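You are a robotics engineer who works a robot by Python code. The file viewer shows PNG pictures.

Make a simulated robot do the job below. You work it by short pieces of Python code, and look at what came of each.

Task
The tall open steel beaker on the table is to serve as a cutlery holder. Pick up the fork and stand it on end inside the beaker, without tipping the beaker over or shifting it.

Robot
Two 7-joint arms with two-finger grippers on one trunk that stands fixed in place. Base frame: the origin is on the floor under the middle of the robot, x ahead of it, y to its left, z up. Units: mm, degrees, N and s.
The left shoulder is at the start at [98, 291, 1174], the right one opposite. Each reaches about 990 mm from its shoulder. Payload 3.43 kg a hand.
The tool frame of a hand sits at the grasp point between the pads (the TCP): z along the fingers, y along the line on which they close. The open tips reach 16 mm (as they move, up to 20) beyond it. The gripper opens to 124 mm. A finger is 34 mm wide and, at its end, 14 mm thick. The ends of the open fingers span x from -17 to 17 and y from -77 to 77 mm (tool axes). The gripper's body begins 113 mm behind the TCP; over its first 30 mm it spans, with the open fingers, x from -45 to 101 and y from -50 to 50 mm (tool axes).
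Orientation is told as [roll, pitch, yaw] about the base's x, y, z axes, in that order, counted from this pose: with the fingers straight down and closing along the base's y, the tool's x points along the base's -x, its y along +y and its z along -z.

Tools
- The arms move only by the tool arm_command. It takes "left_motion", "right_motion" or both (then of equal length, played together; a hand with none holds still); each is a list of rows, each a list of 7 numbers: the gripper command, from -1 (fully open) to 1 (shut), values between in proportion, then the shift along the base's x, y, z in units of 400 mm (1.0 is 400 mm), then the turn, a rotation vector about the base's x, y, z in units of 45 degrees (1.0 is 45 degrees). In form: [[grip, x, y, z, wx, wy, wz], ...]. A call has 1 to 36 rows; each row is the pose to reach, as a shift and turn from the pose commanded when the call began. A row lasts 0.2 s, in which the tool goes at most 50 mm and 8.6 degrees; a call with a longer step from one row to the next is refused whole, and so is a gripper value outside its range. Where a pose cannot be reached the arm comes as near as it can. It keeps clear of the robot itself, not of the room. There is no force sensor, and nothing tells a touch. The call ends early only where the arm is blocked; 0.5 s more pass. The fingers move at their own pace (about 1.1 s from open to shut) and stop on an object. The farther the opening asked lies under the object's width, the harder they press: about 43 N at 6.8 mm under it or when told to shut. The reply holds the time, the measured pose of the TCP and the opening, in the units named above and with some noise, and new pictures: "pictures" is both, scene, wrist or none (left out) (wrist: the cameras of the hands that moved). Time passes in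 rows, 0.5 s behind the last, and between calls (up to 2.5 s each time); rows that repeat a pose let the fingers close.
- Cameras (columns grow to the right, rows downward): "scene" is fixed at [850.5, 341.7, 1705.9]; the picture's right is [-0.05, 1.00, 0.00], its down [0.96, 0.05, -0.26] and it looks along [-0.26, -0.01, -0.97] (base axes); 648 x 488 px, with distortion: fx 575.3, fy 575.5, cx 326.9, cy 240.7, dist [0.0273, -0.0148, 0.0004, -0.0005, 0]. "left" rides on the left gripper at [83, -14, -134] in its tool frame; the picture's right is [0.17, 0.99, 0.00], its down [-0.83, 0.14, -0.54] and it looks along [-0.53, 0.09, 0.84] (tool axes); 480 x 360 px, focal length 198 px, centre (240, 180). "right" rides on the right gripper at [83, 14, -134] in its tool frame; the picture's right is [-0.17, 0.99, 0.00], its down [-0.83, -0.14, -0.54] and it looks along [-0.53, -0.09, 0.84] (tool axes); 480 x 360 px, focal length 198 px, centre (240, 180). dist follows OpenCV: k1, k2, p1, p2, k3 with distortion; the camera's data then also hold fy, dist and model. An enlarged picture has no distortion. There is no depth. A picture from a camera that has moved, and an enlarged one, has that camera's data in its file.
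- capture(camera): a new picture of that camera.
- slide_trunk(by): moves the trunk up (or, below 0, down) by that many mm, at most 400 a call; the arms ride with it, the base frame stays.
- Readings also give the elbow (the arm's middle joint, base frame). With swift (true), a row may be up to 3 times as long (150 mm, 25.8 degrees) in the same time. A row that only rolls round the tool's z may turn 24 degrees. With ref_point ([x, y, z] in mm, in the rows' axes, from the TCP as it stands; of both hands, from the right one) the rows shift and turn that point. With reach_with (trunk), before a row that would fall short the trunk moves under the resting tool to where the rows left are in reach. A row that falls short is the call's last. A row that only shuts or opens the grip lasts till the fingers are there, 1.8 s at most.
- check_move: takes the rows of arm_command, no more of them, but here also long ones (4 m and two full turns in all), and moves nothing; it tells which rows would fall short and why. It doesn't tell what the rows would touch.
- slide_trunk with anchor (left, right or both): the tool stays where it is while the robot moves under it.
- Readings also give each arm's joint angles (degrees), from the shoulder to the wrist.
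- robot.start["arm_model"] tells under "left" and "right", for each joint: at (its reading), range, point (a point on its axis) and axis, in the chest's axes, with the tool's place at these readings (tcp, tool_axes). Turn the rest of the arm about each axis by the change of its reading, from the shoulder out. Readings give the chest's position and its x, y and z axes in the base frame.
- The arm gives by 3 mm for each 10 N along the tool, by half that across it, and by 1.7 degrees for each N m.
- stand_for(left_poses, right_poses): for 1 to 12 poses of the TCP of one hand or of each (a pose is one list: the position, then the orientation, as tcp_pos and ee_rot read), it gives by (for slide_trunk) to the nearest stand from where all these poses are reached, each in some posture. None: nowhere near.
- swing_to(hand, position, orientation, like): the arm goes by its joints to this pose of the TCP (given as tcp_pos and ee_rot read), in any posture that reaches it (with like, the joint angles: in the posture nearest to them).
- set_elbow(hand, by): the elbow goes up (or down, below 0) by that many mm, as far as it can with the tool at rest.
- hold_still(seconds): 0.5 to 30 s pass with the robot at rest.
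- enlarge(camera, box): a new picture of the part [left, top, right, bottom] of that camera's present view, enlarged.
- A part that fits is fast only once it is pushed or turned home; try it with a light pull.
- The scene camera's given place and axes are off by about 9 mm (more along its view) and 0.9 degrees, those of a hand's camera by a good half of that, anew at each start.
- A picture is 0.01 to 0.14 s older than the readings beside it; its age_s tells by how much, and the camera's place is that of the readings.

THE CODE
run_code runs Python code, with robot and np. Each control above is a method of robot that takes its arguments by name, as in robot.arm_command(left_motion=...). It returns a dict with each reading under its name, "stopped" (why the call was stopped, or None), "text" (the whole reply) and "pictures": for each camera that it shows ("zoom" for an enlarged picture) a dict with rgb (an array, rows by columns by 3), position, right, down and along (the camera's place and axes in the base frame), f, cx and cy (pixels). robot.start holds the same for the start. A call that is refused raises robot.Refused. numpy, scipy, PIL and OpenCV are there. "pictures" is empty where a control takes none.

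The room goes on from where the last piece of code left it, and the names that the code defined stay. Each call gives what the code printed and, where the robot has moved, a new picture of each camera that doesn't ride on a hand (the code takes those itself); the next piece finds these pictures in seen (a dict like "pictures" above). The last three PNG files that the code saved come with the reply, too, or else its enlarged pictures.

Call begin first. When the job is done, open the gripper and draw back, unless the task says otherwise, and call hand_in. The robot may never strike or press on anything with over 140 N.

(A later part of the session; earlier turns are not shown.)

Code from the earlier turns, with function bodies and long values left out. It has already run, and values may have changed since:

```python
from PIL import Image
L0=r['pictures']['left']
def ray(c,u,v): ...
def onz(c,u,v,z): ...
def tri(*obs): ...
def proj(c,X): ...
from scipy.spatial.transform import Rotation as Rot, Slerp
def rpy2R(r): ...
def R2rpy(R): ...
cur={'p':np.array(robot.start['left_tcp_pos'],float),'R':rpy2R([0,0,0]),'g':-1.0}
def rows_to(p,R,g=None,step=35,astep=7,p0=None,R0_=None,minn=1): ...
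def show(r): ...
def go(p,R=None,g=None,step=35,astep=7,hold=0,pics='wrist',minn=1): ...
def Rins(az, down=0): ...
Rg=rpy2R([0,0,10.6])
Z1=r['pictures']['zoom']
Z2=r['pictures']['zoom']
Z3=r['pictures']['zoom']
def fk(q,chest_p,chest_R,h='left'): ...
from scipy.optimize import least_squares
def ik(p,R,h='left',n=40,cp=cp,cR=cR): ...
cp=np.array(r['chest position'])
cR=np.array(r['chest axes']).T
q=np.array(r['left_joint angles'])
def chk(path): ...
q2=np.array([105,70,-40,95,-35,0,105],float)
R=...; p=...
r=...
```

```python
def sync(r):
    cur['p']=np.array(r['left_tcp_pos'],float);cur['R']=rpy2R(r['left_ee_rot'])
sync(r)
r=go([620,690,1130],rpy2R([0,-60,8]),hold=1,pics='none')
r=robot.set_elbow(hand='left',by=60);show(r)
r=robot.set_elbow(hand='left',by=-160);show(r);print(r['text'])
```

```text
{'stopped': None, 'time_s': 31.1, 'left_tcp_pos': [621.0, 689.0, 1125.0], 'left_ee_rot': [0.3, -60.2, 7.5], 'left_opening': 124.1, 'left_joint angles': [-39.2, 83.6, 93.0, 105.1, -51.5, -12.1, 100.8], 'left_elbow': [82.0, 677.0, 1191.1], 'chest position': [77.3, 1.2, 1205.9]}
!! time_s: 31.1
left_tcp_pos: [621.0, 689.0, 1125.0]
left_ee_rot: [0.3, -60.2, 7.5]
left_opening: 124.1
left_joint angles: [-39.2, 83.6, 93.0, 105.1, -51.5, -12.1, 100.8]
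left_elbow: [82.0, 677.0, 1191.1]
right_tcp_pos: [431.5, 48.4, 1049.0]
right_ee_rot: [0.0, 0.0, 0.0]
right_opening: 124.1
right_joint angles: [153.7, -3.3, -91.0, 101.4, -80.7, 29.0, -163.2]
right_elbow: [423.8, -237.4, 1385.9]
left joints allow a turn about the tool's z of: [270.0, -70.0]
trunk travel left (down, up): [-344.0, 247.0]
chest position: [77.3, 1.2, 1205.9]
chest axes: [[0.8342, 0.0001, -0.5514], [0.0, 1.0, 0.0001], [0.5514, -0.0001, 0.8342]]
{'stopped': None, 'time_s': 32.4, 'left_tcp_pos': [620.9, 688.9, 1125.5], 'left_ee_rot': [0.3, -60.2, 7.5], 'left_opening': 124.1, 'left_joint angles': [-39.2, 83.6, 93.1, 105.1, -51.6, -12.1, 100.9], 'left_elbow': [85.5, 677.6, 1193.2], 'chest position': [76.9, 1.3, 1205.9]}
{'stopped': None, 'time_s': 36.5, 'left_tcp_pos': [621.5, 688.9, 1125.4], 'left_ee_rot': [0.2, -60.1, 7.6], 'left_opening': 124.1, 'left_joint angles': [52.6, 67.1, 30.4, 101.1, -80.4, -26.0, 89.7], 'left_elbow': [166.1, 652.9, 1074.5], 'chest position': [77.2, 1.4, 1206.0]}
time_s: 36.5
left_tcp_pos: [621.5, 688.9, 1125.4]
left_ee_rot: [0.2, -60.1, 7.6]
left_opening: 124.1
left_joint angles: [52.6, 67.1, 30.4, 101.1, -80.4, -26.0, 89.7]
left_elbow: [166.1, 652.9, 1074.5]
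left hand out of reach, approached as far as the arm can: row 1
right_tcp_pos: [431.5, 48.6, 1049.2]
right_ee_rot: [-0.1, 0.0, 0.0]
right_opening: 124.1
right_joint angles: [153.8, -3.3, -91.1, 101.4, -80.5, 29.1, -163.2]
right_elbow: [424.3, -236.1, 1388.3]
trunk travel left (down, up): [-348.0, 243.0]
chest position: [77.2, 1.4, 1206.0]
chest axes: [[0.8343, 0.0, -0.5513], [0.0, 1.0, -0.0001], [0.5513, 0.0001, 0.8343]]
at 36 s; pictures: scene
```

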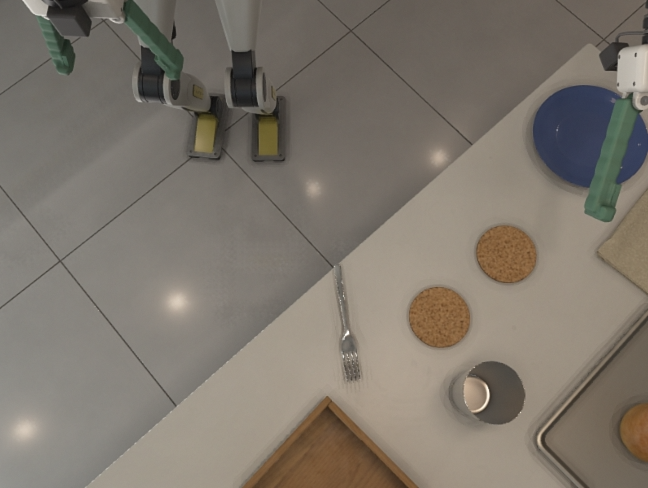

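```python
sync(r)
print(chk([([780,540,1080],rpy2R([0,-60,8])),([650,400,920],Rg),([650,347,765],Rg),([650,347,1000],Rg),([680,480,1050],rpy2R([0,0,-70])),([680,480,1100],rpy2R([0,20,-150])),([836,570,1100],Rins(20)),([836,570,930],Rins(20))]))
r=go([780,540,1080],rpy2R([0,-60,8]),hold=1,pics='none')
r=go([700,480,980],rpy2R([0,-20,10]),hold=1,pics='none')
r=go([650,400,900],Rg,hold=2)
Image.fromarray(r['pictures']['left']['rgb']).resize((960,720),Image.LANCZOS).save('a.png')
```

```text
every row is in reach
{'stopped': None, 'time_s': 38.4, 'left_tcp_pos': [778.0, 542.4, 1085.2], 'left_ee_rot': [-0.5, -59.7, 8.5], 'left_opening': 124.1, 'left_joint angles': [84.6, 54.2, -15.9, 94.6, -66.8, -44.2, 93.5], 'left_elbow': [293.2, 598.4, 1074.3], 'chest position': [76.9, -0.4, 1206.5]}
!! time_s: 38.4
left_tcp_pos: [778.0, 542.4, 1085.2]
left_ee_rot: [-0.5, -59.7, 8.5]
left_opening: 124.1
left_joint angles: [84.6, 54.2, -15.9, 94.6, -66.8, -44.2, 93.5]
left_elbow: [293.2, 598.4, 1074.3]
right_tcp_pos: [430.7, 48.6, 1049.5]
right_ee_rot: [-0.1, 0.0, 0.0]
right_opening: 124.1
right_joint angles: [153.7, -3.3, -91.2, 101.5, -80.5, 29.0, -163.2]
right_elbow: [424.3, -240.5, 1388.1]
left joints allow a turn about the tool's z of: [280.0, -100.0]
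trunk travel left (down, up): [-348.0, 243.0]
chest position: [76.9, -0.4, 1206.5]
chest axes: [[0.8352, -0.0002, -0.55], [0.0001, 1.0, -0.0002], [0.55, 0.0001, 0.8352]]
{'stopped': None, 'time_s': 40.4, 'left_tcp_pos': [697.0, 481.4, 984.4], 'left_ee_rot': [0.0, -20.0, 10.1], 'left_opening': 124.1, 'left_joint angles': [133.1, 53.5, -88.6, 83.5, -84.7, -8.1, 129.3], 'left_elbow': [346.4, 582.0, 1241.4], 'chest position': [77.1, 0.9, 1209.2]}
!! time_s: 40.4
left_tcp_pos: [697.0, 481.4, 984.4]
left_ee_rot: [0.0, -20.0, 10.1]
left_opening: 124.1
left_joint angles: [133.1, 53.5, -88.6, 83.5, -84.7, -8.1, 129.3]
left_elbow: [346.4, 582.0, 1241.4]
right_tcp_pos: [430.8, 48.6, 1049.5]
right_ee_rot: [0.0, 0.0, 0.0]
right_opening: 124.1
right_joint angles: [153.5, -3.3, -91.3, 101.5, -80.3, 28.8, -163.1]
right_elbow: [424.3, -240.5, 1388.1]
left joints allow a turn about the tool's z of: [310.0, -40.0]
trunk travel left (down, up): [-348.0, 243.0]
chest position: [77.1, 0.9, 1209.2]
chest axes: [[0.8359, -0.0001, -0.5489], [0.0, 1.0, -0.0002], [0.5489, 0.0001, 0.8359]]
{'stopped': None, 'time_s': 42.1, 'left_tcp_pos': [647.3, 400.7, 903.7], 'left_ee_rot': [-0.1, -0.1, 10.6], 'left_opening': 124.1, 'left_joint angles': [133.9, 41.8, -103.9, 78.5, -84.8, 9.1, 136.7], 'left_elbow': [396.9, 524.4, 1245.2], 'chest position': [76.8, -1.5, 1210.2]}
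!! time_s: 42.1
left_tcp_pos: [647.3, 400.7, 903.7]
left_ee_rot: [-0.1, -0.1, 10.6]
left_opening: 124.1
left_joint angles: [133.9, 41.8, -103.9, 78.5, -84.8, 9.1, 136.7]
left_elbow: [396.9, 524.4, 1245.2]
right_tcp_pos: [431.4, 48.2, 1049.2]
right_ee_rot: [0.0, 0.0, 0.0]
right_opening: 124.1
right_joint angles: [153.4, -3.3, -91.3, 101.5, -80.3, 28.8, -163.1]
right_elbow: [424.3, -240.5, 1388.1]
left joints allow a turn about the tool's z of: [320.0, -30.0]
trunk travel left (down, up): [-348.0, 243.0]
chest position: [76.8, -1.5, 1210.2]
chest axes: [[0.8356, 0.0001, -0.5493], [0.0001, 1.0, 0.0002], [0.5493, -0.0002, 0.8356]]
at 42 s; pictures: scene, a.png
```

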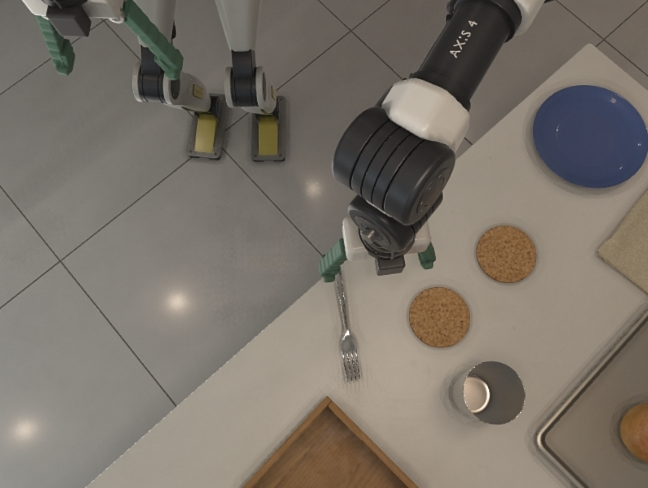

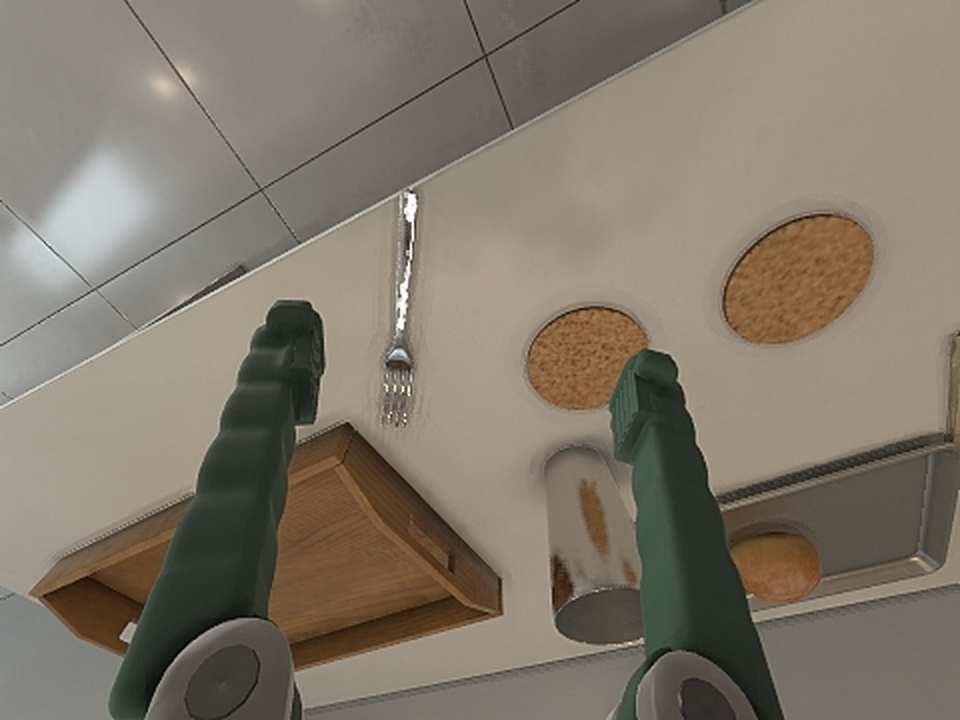

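```python
r=robot.set_elbow(hand='left',by=60);show(r)
views=[]
def zoomat(pts,margin=18,name='a.png',cam='left'):
    r=robot.capture(camera=cam);c=r['pictures'][cam]
    uv=np.array([proj(c,p) for p in pts]);lo=uv.min(0)-margin;hi=uv.max(0)+margin
    H,W=c['rgb'].shape[:2]
    box=[int(max(0,lo[0])),int(max(0,lo[1])),int(min(W,hi[0])),int(min(H,hi[1]))]
    r=robot.enlarge(camera=cam,box=box);z=r['pictures']['zoom']
    z['tcp']=np.array(r.get('left_tcp_pos',[0,0,0]));z['full']=c
    Image.fromarray(z['rgb']).resize((z['rgb'].shape[1]*2,z['rgb'].shape[0]*2),Image.LANCZOS).save(name)
    return z
FP=[[627,343,757],[817,372,777],[812,390,777],[843,341,757]]
r=go([700,400,900],rpy2R([0,0,-80]),hold=2,pics='none')
Z4=zoomat(FP,name='a.png')
r=go([690,370,890],rpy2R([0,0,-170]),hold=2,pics='none')
Z5=zoomat(FP,name='b.png')
Image.fromarray(Z4['full']['rgb']).resize((960,720),Image.LANCZOS).save('c.png')
```

```text
{'stopped': None, 'time_s': 43.2, 'left_tcp_pos': [647.3, 400.8, 903.6], 'left_ee_rot': [-0.2, -0.1, 10.6], 'left_opening': 124.1, 'left_joint angles': [133.9, 41.8, -103.9, 78.4, -84.7, 9.1, 136.7], 'left_elbow': [396.9, 524.4, 1245.2], 'chest position': [76.5, -1.2, 1210.2]}
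{'stopped': None, 'time_s': 46.4, 'left_tcp_pos': [698.9, 401.0, 904.3], 'left_ee_rot': [-0.3, 0.1, -79.7], 'left_opening': 124.1, 'left_joint angles': [143.9, 29.5, -131.1, 66.8, -68.4, 28.1, 46.5], 'left_elbow': [426.6, 459.8, 1295.7], 'chest position': [77.0, -0.0, 1204.9]}
!! time_s: 46.4
left_tcp_pos: [698.9, 401.0, 904.3]
left_ee_rot: [-0.3, 0.1, -79.7]
left_opening: 124.1
left_joint angles: [143.9, 29.5, -131.1, 66.8, -68.4, 28.1, 46.5]
left_elbow: [426.6, 459.8, 1295.7]
right_tcp_pos: [431.0, 48.4, 1049.4]
right_ee_rot: [0.0, 0.0, 0.0]
right_opening: 124.1
right_joint angles: [153.9, -3.2, -91.0, 101.4, -80.6, 29.2, -163.2]
right_elbow: [425.2, -236.6, 1387.2]
left joints allow a turn about the tool's z of: [220.0, -130.0]
trunk travel left (down, up): [-351.0, 240.0]
chest position: [77.0, -0.0, 1204.9]
chest axes: [[0.8341, 0.0, -0.5517], [0.0, 1.0, 0.0001], [0.5517, -0.0001, 0.8341]]
{'stopped': None, 'time_s': 49.5, 'left_tcp_pos': [687.2, 370.1, 893.6], 'left_ee_rot': [-0.2, 0.1, -169.8], 'left_opening': 124.1, 'left_joint angles': [141.7, 30.1, -126.8, 71.9, -68.6, 23.2, -38.6], 'left_elbow': [424.4, 460.1, 1292.0], 'chest position': [75.8, 0.4, 1211.9]}
!! time_s: 49.5
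left_tcp_pos: [687.2, 370.1, 893.6]
left_ee_rot: [-0.2, 0.1, -169.8]
left_opening: 124.1
left_joint angles: [141.7, 30.1, -126.8, 71.9, -68.6, 23.2, -38.6]
left_elbow: [424.4, 460.1, 1292.0]
right_tcp_pos: [431.0, 48.6, 1049.1]
right_ee_rot: [0.0, 0.0, 0.0]
right_opening: 124.1
right_joint angles: [153.2, -3.3, -91.5, 101.5, -80.2, 28.6, -163.1]
right_elbow: [428.0, -239.5, 1390.4]
left joints allow a turn about the tool's z of: [140.0, -210.0]
trunk travel left (down, up): [-351.0, 240.0]
chest position: [75.8, 0.4, 1211.9]
chest axes: [[0.8366, 0.0, -0.5479], [0.0, 1.0, -0.0001], [0.5479, 0.0001, 0.8366]]
at 49 s; pictures: scene, a.png, b.png, c.png
```

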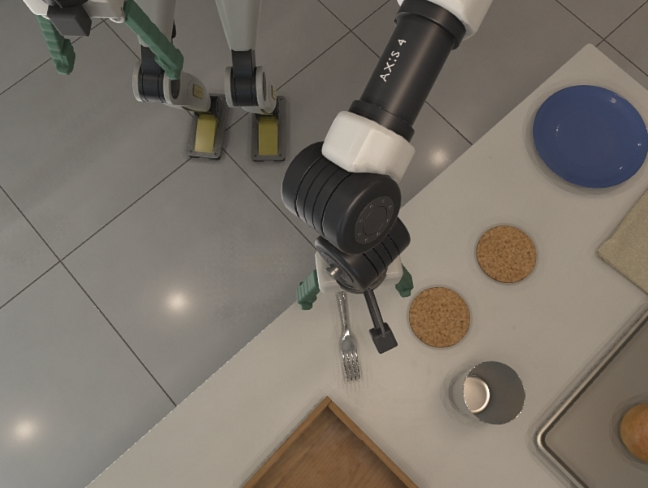

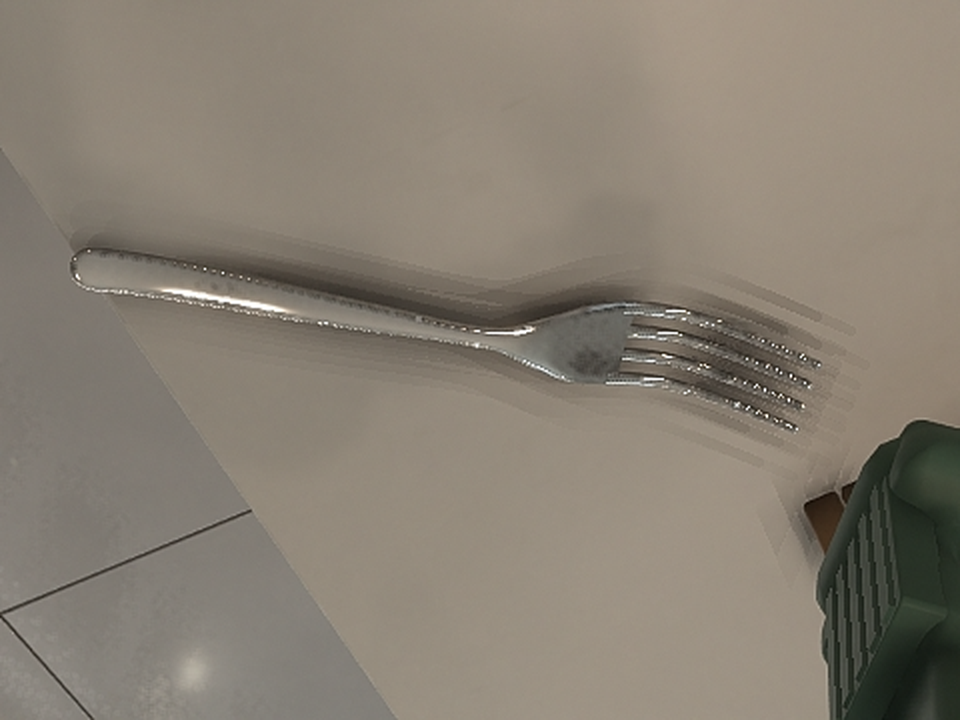

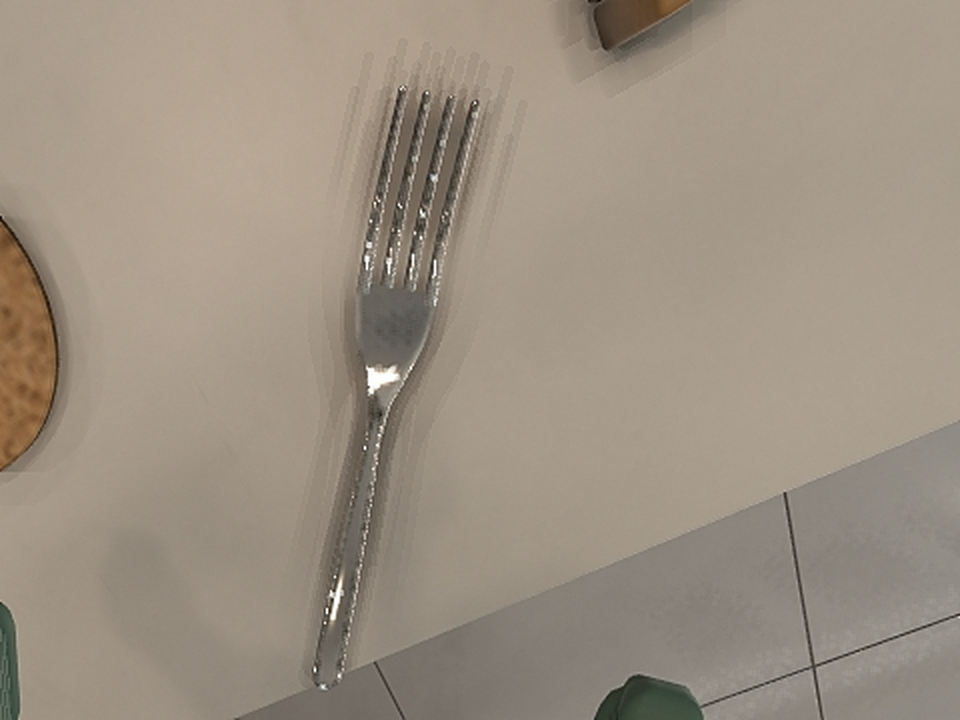

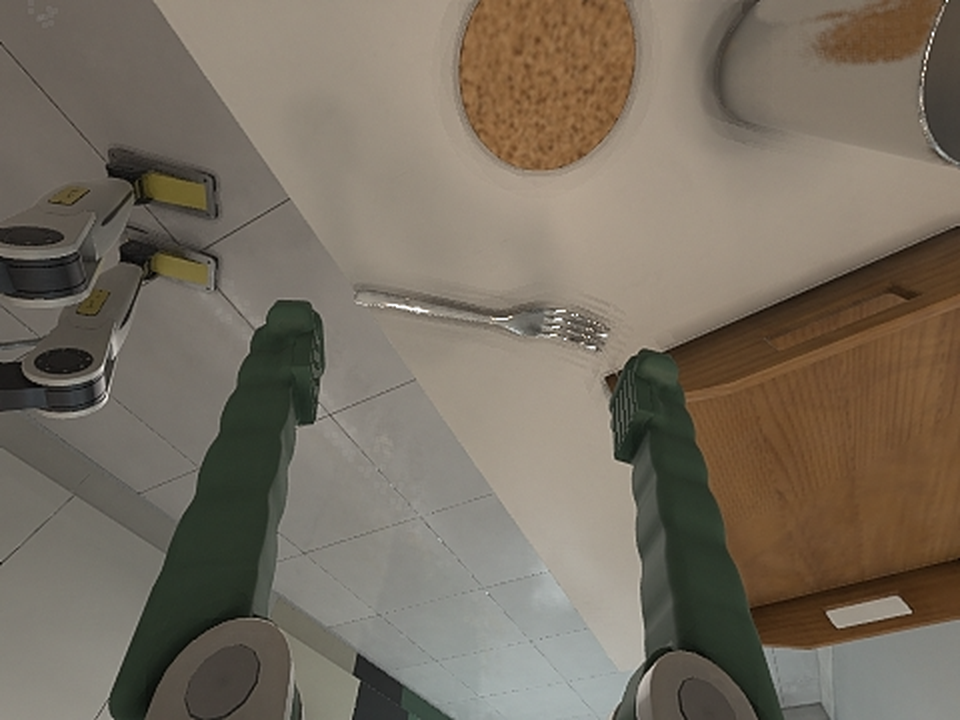

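```python
r=go([700,400,920],Rins(12,25),hold=2,pics='none')
Z6=zoomat(FP,name='a.png')
r=go([760,540,1030],Rins(20,15),hold=2,pics='none')
BP=[[790,565,895],[878,565,895],[835,520,895],[835,612,895],[800,565,750],[835,530,750],[835,600,750]]
B1=zoomat(BP,name='b.png')
Image.fromarray(B1['full']['rgb']).resize((960,720),Image.LANCZOS).save('c.png')
```

```text
{'stopped': None, 'time_s': 52.1, 'left_tcp_pos': [700.1, 401.5, 925.1], 'left_ee_rot': [0.2, 65.2, -167.6], 'left_opening': 124.1, 'left_joint angles': [130.4, 59.2, -127.4, 118.9, -6.5, -64.8, -60.9], 'left_elbow': [310.7, 604.4, 1210.2], 'chest position': [76.2, -0.1, 1214.2]}
!! time_s: 52.1
left_tcp_pos: [700.1, 401.5, 925.1]
left_ee_rot: [0.2, 65.2, -167.6]
left_opening: 124.1
left_joint angles: [130.4, 59.2, -127.4, 118.9, -6.5, -64.8, -60.9]
left_elbow: [310.7, 604.4, 1210.2]
right_tcp_pos: [431.1, 48.3, 1049.1]
right_ee_rot: [0.0, 0.0, 0.0]
right_opening: 124.1
right_joint angles: [152.7, -3.3, -91.8, 101.7, -80.0, 28.2, -163.0]
right_elbow: [425.2, -237.1, 1394.1]
left joints allow a turn about the tool's z of: [130.0, -360.0]
trunk travel left (down, up): [-351.0, 240.0]
chest position: [76.2, -0.1, 1214.2]
chest axes: [[0.8383, 0.0002, -0.5453], [-0.0001, 1.0, 0.0002], [0.5453, -0.0001, 0.8383]]
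{'stopped': None, 'time_s': 54.0, 'left_tcp_pos': [758.5, 538.7, 1033.9], 'left_ee_rot': [1.3, 75.1, -158.9], 'left_opening': 124.1, 'left_joint angles': [136.2, 68.9, -121.6, 108.4, -5.0, -55.4, -69.7], 'left_elbow': [255.8, 640.6, 1223.5], 'chest position': [76.1, 0.1, 1214.6]}
!! time_s: 54.0
left_tcp_pos: [758.5, 538.7, 1033.9]
left_ee_rot: [1.3, 75.1, -158.9]
left_opening: 124.1
left_joint angles: [136.2, 68.9, -121.6, 108.4, -5.0, -55.4, -69.7]
left_elbow: [255.8, 640.6, 1223.5]
right_tcp_pos: [431.1, 48.5, 1049.2]
right_ee_rot: [0.0, 0.0, 0.0]
right_opening: 124.1
right_joint angles: [152.6, -3.3, -91.8, 101.7, -80.0, 28.2, -163.0]
right_elbow: [425.2, -237.1, 1394.1]
left joints allow a turn about the tool's z of: [110.0, -260.0]
trunk travel left (down, up): [-357.0, 234.0]
chest position: [76.1, 0.1, 1214.6]
chest axes: [[0.8385, 0.0, -0.5449], [0.0, 1.0, 0.0], [0.5449, 0.0, 0.8385]]
at 54 s; pictures: scene, a.png, b.png, c.png
```

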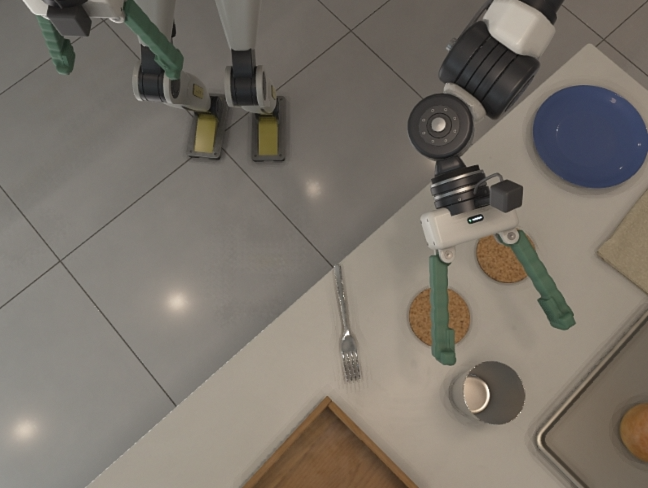

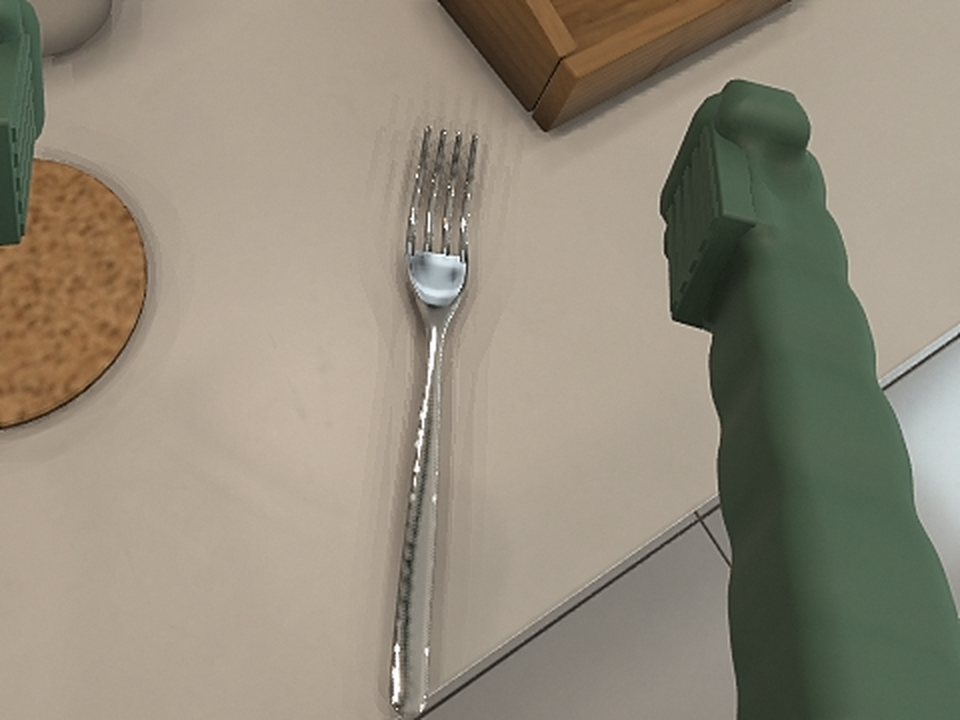

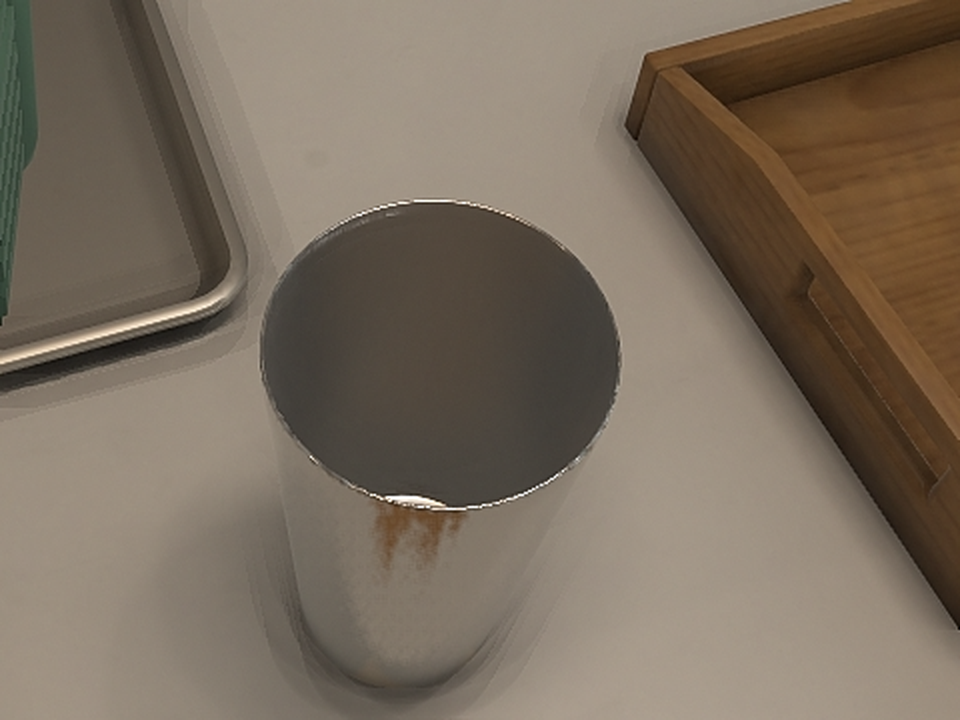

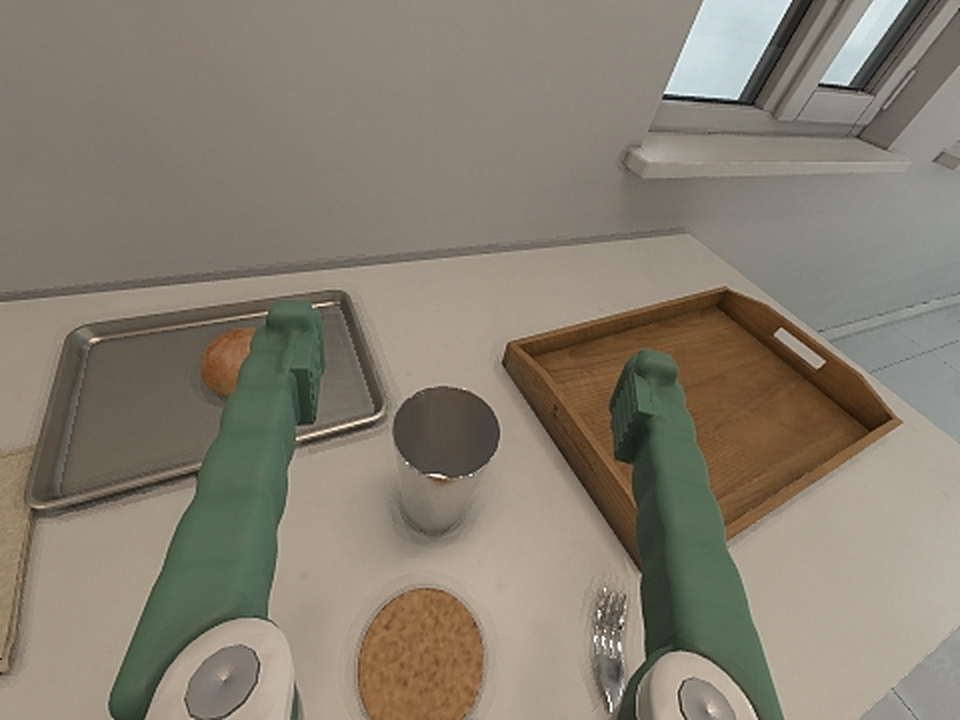

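```python
r=go([820,570,1010],Rins(20,50),hold=2,pics='none')
B2=zoomat(BP,name='a.png')
def toolpose(c):
    # recover the tool pose from the nominal camera pose
    Rc=np.column_stack([c['right'],c['down'],c['along']])
    Rt=Rc@RCn.T
    return np.array(c['position'])-Rt@tcn,Rt
Rs=rpy2R(robot.start['left_ee_rot'])
RCn=Rs.T@np.column_stack([L0['right'],L0['down'],L0['along']]);tcn=Rs.T@(L0['position']-np.array(robot.start['left_tcp_pos']))
print(tcn)
def corr(c,m):
    p,Rt=toolpose(c);Rc=Rt@Rot.from_rotvec(np.radians(m[3:6])).as_matrix()@RCn
    d=dict(c);d['position']=p+Rt@(tcn+m[:3]);d['right'],d['down'],d['along']=Rc.T;return d
obs={'end':[(Z1,490,47),(Z2,445,59),(Z3,463,121),(Z4,71,268),(Z5,325,689)],
'tipR':[(Z1,376,665),(Z2,389,652),(Z3,301,661),(Z4,797,430),(Z5,476,102),(Z6,475,135)],
'tipL':[(Z1,435,671),(Z2,446,657),(Z3,356,666),(Z4,820,365),(Z5,403,88),(Z6,429,127)],
'root':[(Z1,424,523),(Z2,430,518),(Z3,349,535),(Z4,624,345),(Z5,401,287),(Z6,437,254)],
'tray':[(Z1,275,653),(Z2,304,637),(Z3,200,642),(Z4,804,504),(Z5,606,50),(Z6,547,131)]}
names=list(obs)
def res(x):
    out=[]
    for i,n in enumerate(names):
        for c,u,v in obs[n]:
            cc=corr(c,x[:6]);X=x[6+3*i:9+3*i]
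            dist=np.linalg.norm(X-cc['position'])
            out+=list((proj(cc,X)-np.array([u,v])/2+0.25)/cc['f']*dist/0.5)
    return np.r_[out,x[:3]/4,x[3:6]/0.5]
x0=np.r_[np.zeros(6),[627,343,757],[817,372,777],[812,390,777],[771,372,759],[843,341,757]]
s=least_squares(res,x0);M=s.x[:6];print(M,np.sqrt(np.mean(s.fun**2))*.5)
for i,n in enumerate(names):print(n,s.x[6+3*i:9+3*i])
print(np.sqrt(np.diag(np.linalg.inv(s.jac.T@s.jac))))
```

```text
{'stopped': None, 'time_s': 55.7, 'left_tcp_pos': [819.5, 570.8, 1013.7], 'left_ee_rot': [0.2, 40.1, -159.5], 'left_opening': 124.1, 'left_joint angles': [139.2, 50.1, -108.6, 69.0, -56.5, -13.2, -52.6], 'left_elbow': [353.5, 565.0, 1268.7], 'chest position': [75.7, 0.4, 1214.6]}
[  82.3  -13.8 -133.6]
[ 6.3  1.6  6.1 -0.   0.3  0.5] 0.4122607700308237
end [618.5 342.1 752.7]
tipR [809.5 369.  770.7]
tipL [805.9 387.9 770.5]
root [763.  369.5 752.9]
tray [834.2 338.2 751.9]
[1.  0.7 0.8 0.1 0.2 0.1 0.3 0.2 0.8 0.4 0.2 0.6 0.4 0.2 0.6 0.4 0.2 0.7
 0.5 0.3 0.7]
at 56 s; pictures: scene, a.png
```

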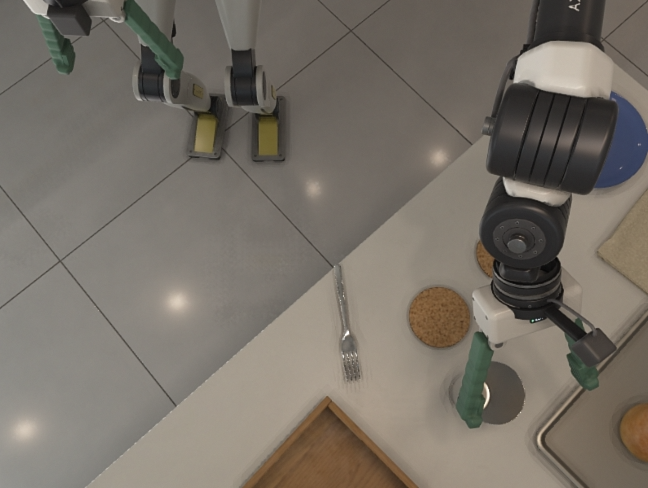

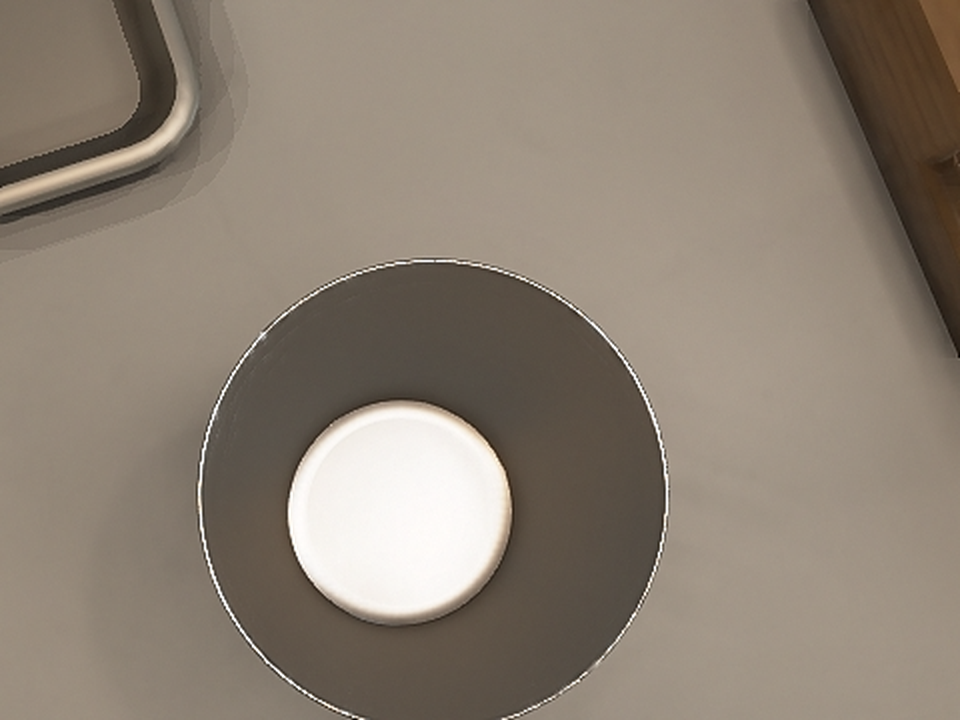

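```python
rim=[(B1,[(261,350),(621,355),(435,200),(450,509),(312,459),(578,461)]),(B2,[(200,495),(667,495),(434,260),(263,336),(597,664)])]
def rr(x):
    return [np.linalg.norm(onz(corr(c,M),u/2-.25,v/2-.25,x[2])[:2]-x[:2])-x[3] for c,P in rim for u,v in P]
s=least_squares(rr,[830,565,895,42]);RIM=s.x;print(RIM,s.fun)
def rb(x):
    return [np.linalg.norm(onz(corr(B2,M),u/2-.25,v/2-.25,x[0])[:2]-RIM[:2])-x[1] for u,v in [(288,513),(512,513),(400,401),(400,625)]]+[np.linalg.norm(onz(corr(B1,M),410/2,495/2,x[0])[:2]-RIM[:2])-x[1]]
s=least_squares(rb,[753,30]);print(s.x,s.fun)
# handle's profile: the side view intersected with the fork's vertical plane
E=np.array([618.5,342.1,752.7]);T=np.array([807.7,378.5,770.6]);ax=(T-E)*[1,1,0];ax/=np.linalg.norm(ax);nn=np.array([-ax[1],ax[0],0])
for u,v in [(71,268),(100,270),(150,277),(200,286),(250,295),(300,305),(350,315),(400,324),(480,338),(530,343),(624,345),(690,352),(808,397)]:
    p,d=ray(corr(Z4,M),u/2-.25,v/2-.25);X=p+d*((E-p)@nn)/(d@nn);print(round((X-E)@ax,1),round(X[2],1))
for a,b in [((424,85),(469,85)),((422,160),(464,160)),((421,250),(456,250))]:
    A=onz(corr(Z2,M),a[0]/2,a[1]/2,755);B=onz(corr(Z2,M),b[0]/2,b[1]/2,755);print('s',((A+B)/2-E)@ax,'w',(B-A)@nn,'off',((A+B)/2-E)@nn)
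```

```text
[818.7 565.4 892.4  41.3] [ 0.3  0.1  0.2 -0.2  0.3  0.1 -0.3 -0.1  0.1 -0.3 -0.1]
[754.8  29.3] [-0.5  0.7 -0.  -0.  -0.1]
-0.8 752.2
6.3 751.0
19.3 751.2
32.6 752.5
45.8 753.9
59.2 755.8
72.4 757.7
85.6 759.1
106.7 761.0
120.0 759.9
146.0 753.5
164.5 752.3
192.7 769.7
s 5.65140908983853 w 10.962970108126262 off 0.9406156433625339
s 24.73136438738278 w 10.689357844419078 off 0.686132894238345
s 50.01785665345094 w 9.412549158122914 off 0.26834157026130023
at 56 s; pictures: none, as the robot has not moved
```

```python
def goc(p,R=None,g=None,tol=0.7,n=2,**k):
    R=cur['R'] if R is None else R
    r=go(p,R,g,hold=2,pics='none',**k)
    for i in range(n):
        e=np.array(p)-np.array(r['left_tcp_pos']);a=Rot.from_matrix(R@rpy2R(r['left_ee_rot']).T).magnitude()*57.3
        if r['stopped'] or (np.linalg.norm(e)<tol and a<0.3):break
        if np.linalg.norm(e)>10: break
        sync(r);r=go(p,R,g,hold=2,pics='none')
    return r
def show(r):
    print(r['stopped'],r['time_s'],r['left_tcp_pos'],r['left_ee_rot'],r['left_opening'],r['left_joint angles'])
sync(r)
Rg=rpy2R([0,0,10.9])
r=go([720,460,990],rpy2R([0,0,-110]),pics='none')
G=E+26*ax+0.6*nn
r=goc([G[0],G[1],850],Rg,g=0.5)
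r=goc([G[0],G[1],800],Rg)
Z=zoomat([[600,300,750],[720,400,750],[G[0],G[1],790]],name='a.png');print(G)
```

```text
None 58.2 [719.9, 458.4, 989.3] [0.1, 0.1, -110.3] 124.1 [142.1, 26.4, -125.8, 42.9, -84.6, 31.1, -7.7]
None 62.2 [643.4, 346.6, 848.5] [0.1, -0.2, 10.9] 31.5 [129.5, 36.8, -108.9, 81.4, -76.1, 7.3, 145.4]
None 63.2 [644.1, 347.9, 851.2] [0.1, 0.3, 10.8] 31.5 [129.7, 36.6, -109.0, 80.5, -76.5, 8.1, 144.7]
None 63.9 [643.8, 348.6, 850.2] [0.1, -0.2, 10.7] 31.5 [129.6, 37.0, -108.8, 81.2, -76.2, 7.3, 145.1]
None 65.0 [641.7, 351.4, 800.3] [0.1, -0.2, 10.8] 31.5 [128.1, 35.5, -116.4, 80.3, -67.6, 7.9, 146.2]
!! time_s: 65.0
left_tcp_pos: [641.7, 351.4, 800.3]
left_ee_rot: [0.1, -0.2, 10.8]
left_opening: 31.5
left_joint angles: [128.1, 35.5, -116.4, 80.3, -67.6, 7.9, 146.2]
left_elbow: [423.5, 488.9, 1225.6]
right_tcp_pos: [431.2, 48.9, 1049.2]
right_ee_rot: [-0.1, 0.0, 0.0]
right_opening: 124.1
right_joint angles: [152.0, -3.4, -92.1, 101.8, -79.7, 27.7, -162.8]
right_elbow: [424.3, -232.2, 1396.7]
left joints allow a turn about the tool's z of: [330.0, -30.0]
trunk travel left (down, up): [-362.0, 229.0]
chest position: [75.4, 1.1, 1219.0]
chest axes: [[0.8406, -0.0002, -0.5417], [0.0, 1.0, -0.0003], [0.5417, 0.0003, 0.8406]]
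None 65.8 [644.5, 345.3, 799.6] [0.1, -0.2, 10.8] 31.5 [127.8, 34.6, -116.1, 79.5, -67.7, 8.0, 146.3]
None 66.5 [644.5, 347.7, 800.1] [-0.4, 0.4, 10.8] 31.5 [127.7, 34.9, -116.1, 78.8, -67.8, 8.9, 145.4]
[643.9 347.6 752.7]
at 67 s; pictures: scene, a.png
```

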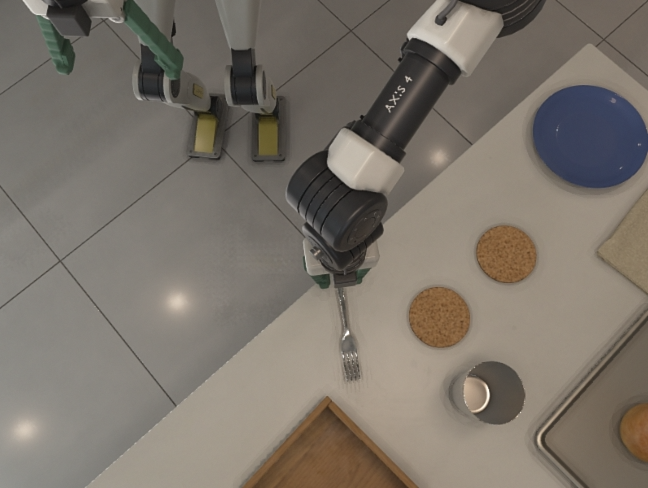

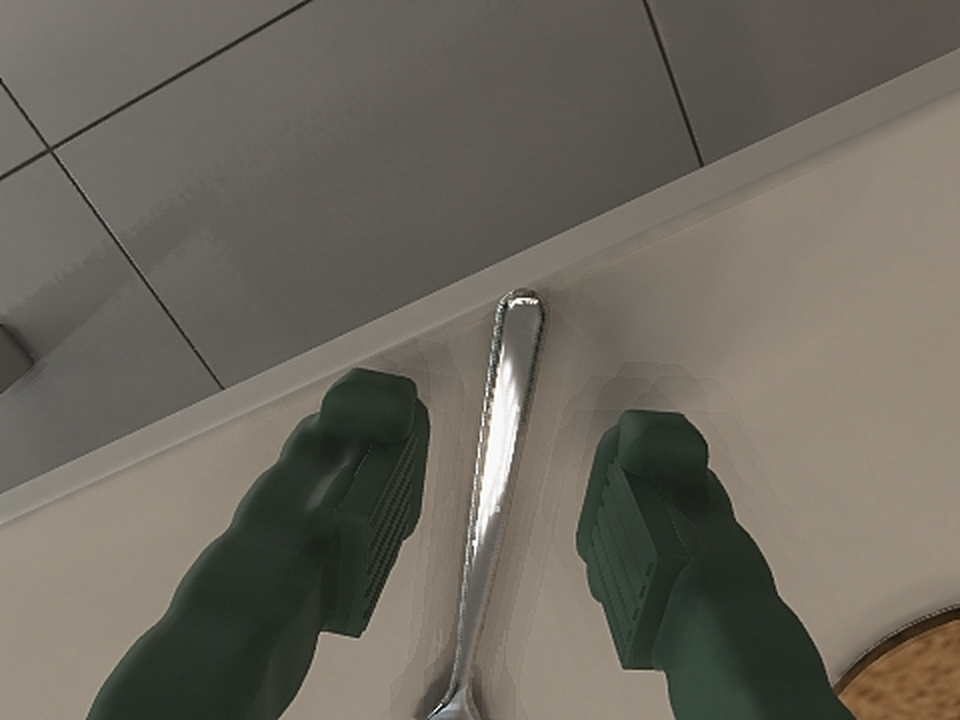

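```python
def quiet(p,R=None,g=None,hold=1,**k):
    R=cur['R'] if R is None else R
    rows=rows_to(p,R,g,**k);rows+=[rows[-1]]*hold
    r=robot.arm_command(left_motion=[[float(x) for x in w] for w in rows],pictures='none')
    cur['p']=np.array(p,float);cur['R']=R;cur['g']=rows[-1][0]
    print('cmd',cur['p'],end=' ');show(r);return r
r=quiet([G[0],G[1],778],g=0.6,step=8)
for z in [776,774,772,771,770,769]:
    r=quiet([G[0],G[1],z])
Z=zoomat([[610,320,750],[700,385,750],[G[0],G[1],775]],name='a.png')
```

```text
cmd [643.9 347.6 778. ] None 67.5 [643.6, 348.9, 777.3] [-0.4, 0.4, 11.2] 24.3 [125.3, 34.4, -116.1, 77.2, -66.2, 7.9, 145.1]
cmd [643.9 347.6 776. ] None 68.0 [644.9, 347.3, 778.1] [-0.4, 0.3, 11.2] 24.3 [125.2, 34.4, -116.1, 77.2, -66.1, 7.8, 145.1]
cmd [643.9 347.6 774. ] None 68.7 [644.7, 347.7, 774.2] [-0.4, 0.3, 11.2] 24.3 [124.8, 34.2, -116.1, 77.0, -65.9, 7.6, 145.1]
cmd [643.9 347.6 772. ] None 69.2 [645.7, 347.3, 772.9] [-0.4, 0.3, 11.2] 24.3 [124.6, 34.1, -116.1, 76.8, -65.8, 7.6, 145.1]
cmd [643.9 347.6 771. ] None 69.7 [644.2, 347.8, 771.8] [-0.4, 0.3, 11.2] 24.3 [124.5, 34.1, -116.1, 76.7, -65.7, 7.5, 145.0]
cmd [643.9 347.6 770. ] None 70.3 [645.3, 346.3, 770.6] [-0.4, 0.3, 11.2] 24.3 [124.4, 34.0, -116.1, 76.6, -65.6, 7.5, 145.0]
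cmd [643.9 347.6 769. ] None 70.8 [643.9, 347.6, 769.0] [-0.4, 0.3, 11.2] 24.3 [124.2, 34.0, -116.1, 76.5, -65.6, 7.5, 144.9]
at 71 s; pictures: scene, a.png
```

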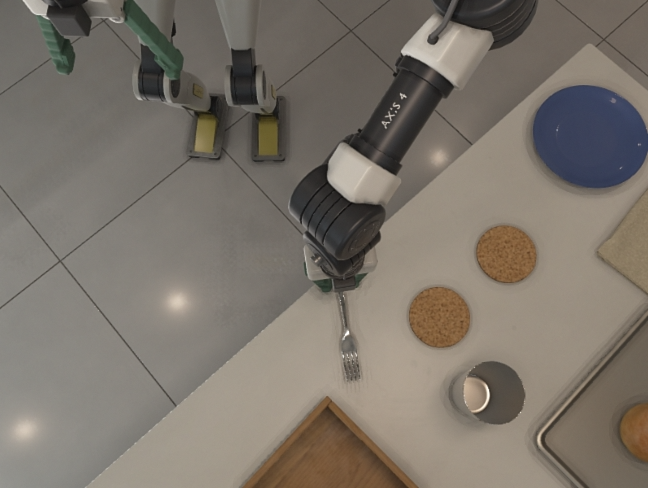

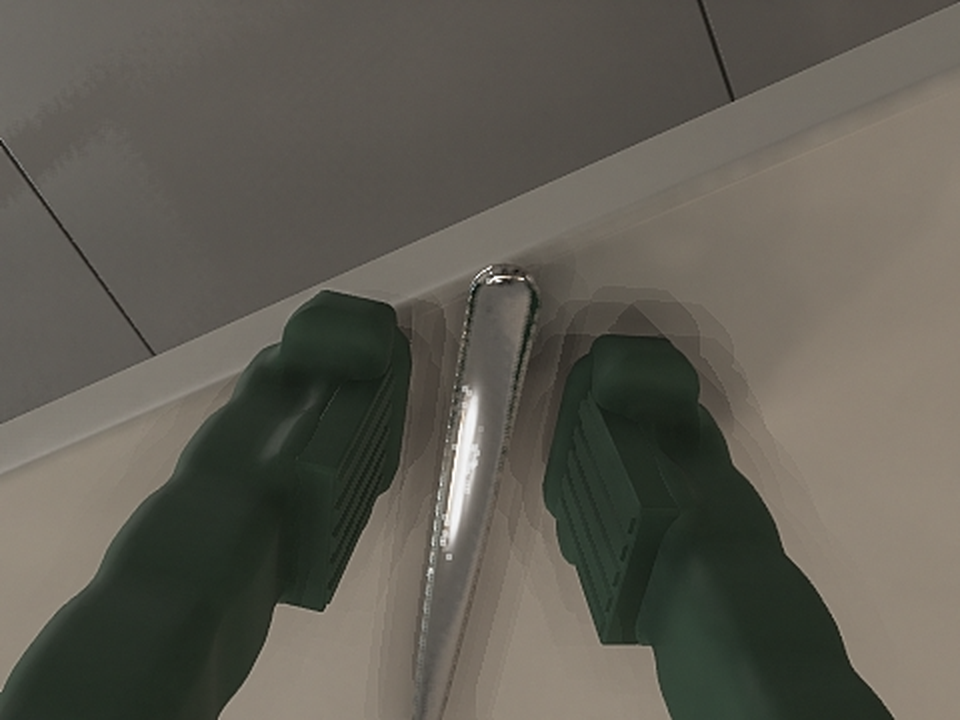

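```python
def avg(n=4):
    P=[];Q=[]
    for i in range(n):
        r=robot.hold_still(seconds=0.5);P.append(r['left_tcp_pos']);Q.append(r['left_ee_rot'])
    return np.mean(P,0),np.mean(Q,0)
print(avg())
for z in [768,767,766,765]:
    r=quiet([G[0],G[1],z]);a=avg();print('   ',a)
    if a[0][2]-z>1.7:break
Z=zoomat([[610,320,750],[700,385,750],[G[0],G[1],775]],name='a.png')
```

```text
(array([644. , 347.5, 769.1]), array([-0.4,  0.3, 11.2]))
cmd [643.9 347.6 768. ] None 73.3 [643.9, 347.5, 769.1] [-0.4, 0.3, 11.2] 24.3 [124.3, 34.0, -116.1, 76.5, -65.6, 7.4, 144.9]
    (array([643.9, 347.5, 769.1]), array([-0.4,  0.3, 11.2]))
cmd [643.9 347.6 767. ] None 75.8 [645.6, 347.5, 769.2] [-0.4, 0.3, 11.2] 24.3 [124.2, 34.1, -116.1, 76.4, -65.5, 7.4, 144.8]
    (array([645.6, 347.7, 769.1]), array([-0.3,  0.3, 11.2]))
at 78 s; pictures: scene, a.png
```

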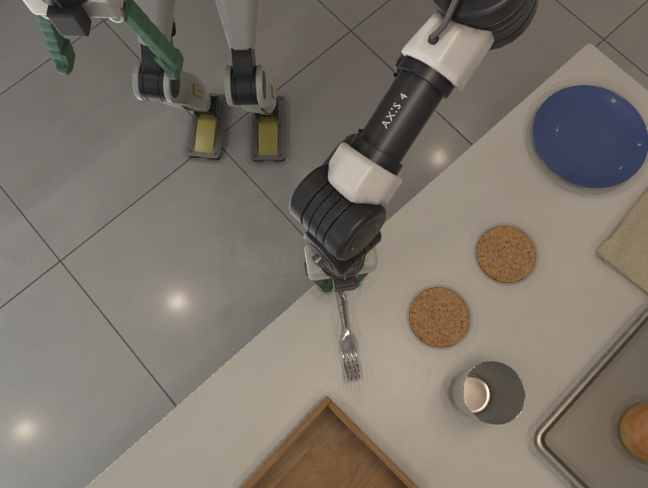

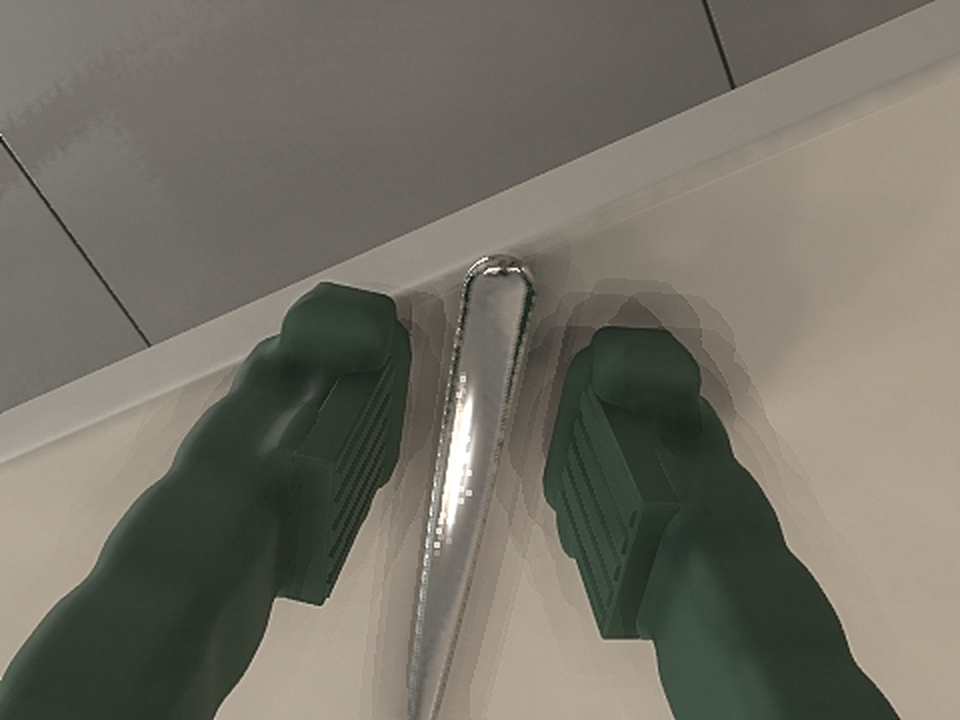

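```python
r=quiet([G[0],G[1],769.3],hold=1)
rows=[[g,0,0,0,0,0,0] for g in [0.68,0.76,0.84,0.92,0.92,0.92]]
r=robot.arm_command(left_motion=rows,pictures='none');cur['g']=0.92;show(r)
Z=zoomat([[610,320,750],[820,385,750],[G[0],G[1],775]],name='a.png')
```

```text
cmd [643.9 347.6 769.3] None 78.3 [644.9, 348.2, 770.2] [-0.3, 0.3, 11.2] 24.3 [124.4, 34.2, -116.0, 76.6, -65.7, 7.4, 144.9]
None 80.5 [644.9, 347.8, 770.3] [-0.4, 0.4, 11.3] 4.8 [124.4, 34.1, -115.9, 76.6, -65.8, 7.4, 144.9]
at 81 s; pictures: scene, a.png
```

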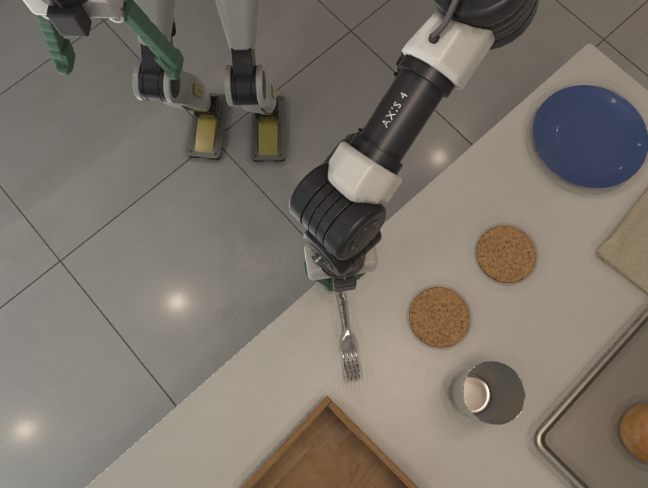

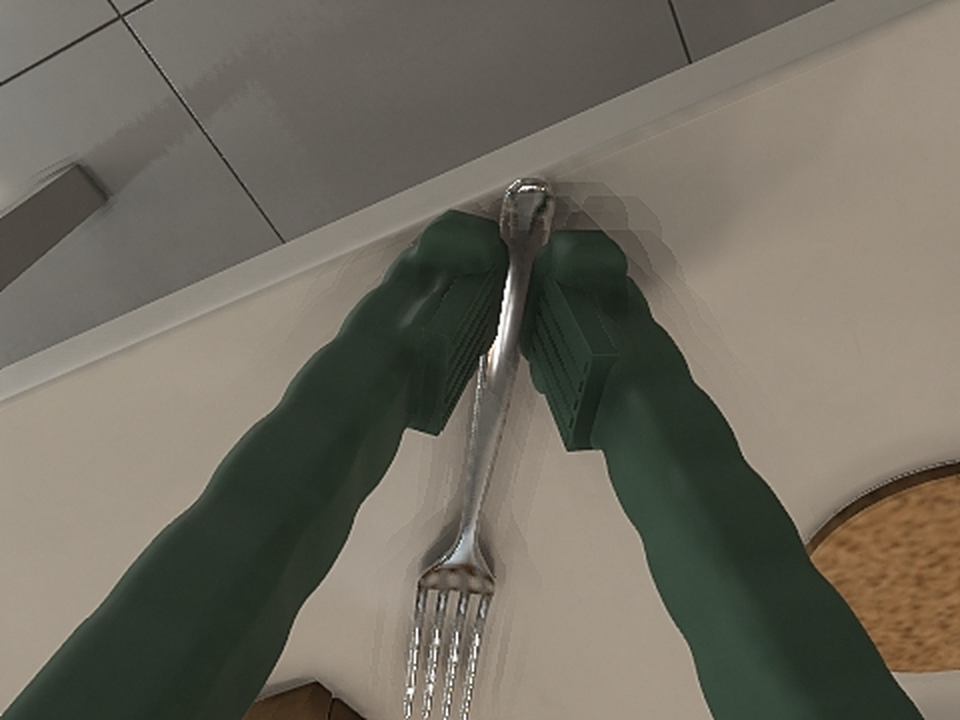

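```python
e1=[onz(corr(Z4,M),u/2,v/2,750) for u,v in [(0,148),(398,720)]]+[onz(corr(Z5,M),u/2,v/2,750) for u,v in [(236,719),(960,421)]]
print(np.array(e1))
e1=np.array(e1);ec=e1.mean(0);ed=np.linalg.svd(e1-ec)[2][0];en=np.array([-ed[1],ed[0],0]);en*=np.sign(en[0]);print(ec,np.degrees(np.arctan2(en[1],en[0])),(E-ec)@en)
r=quiet(cur['p'],g=0.6,hold=3)
r=quiet([G[0],G[1],790],step=10)
G2=E+86*ax+0.3*nn
r=quiet([G2[0],G2[1],790],step=20,hold=2)
Z7=zoomat([[610,320,750],[820,385,750],[G2[0],G2[1],790]],name='a.png')
print(G2,proj(corr(Z7,M),E)*2,proj(corr(Z7,M),T)*2)
```

```text
[[595.4 366.7 750. ]
 [749.3 213.9 750. ]
 [590.4 372.3 750. ]
 [788.9 173.8 750. ]]
[681.  281.7 750. ] 45.07489012759663 -1.3414705719573146
cmd [643.9 347.6 769.3] None 81.9 [644.9, 347.8, 770.3] [-0.4, 0.4, 11.3] 24.6 [124.4, 34.1, -115.9, 76.6, -65.7, 7.4, 144.9]
cmd [643.9 347.6 790. ] None 82.9 [643.2, 347.7, 791.2] [-0.4, 0.4, 11.3] 24.6 [126.2, 35.0, -114.9, 78.5, -67.9, 7.7, 145.6]
cmd [702.9 358.6 790. ] None 84.4 [704.1, 358.0, 791.2] [-0.4, 0.4, 11.3] 24.6 [123.9, 25.9, -117.8, 56.9, -67.4, 16.0, 135.0]
[702.9 358.6 752.7] [548.4 161.8] [450.2 713.2]
at 84 s; pictures: scene, a.png
```

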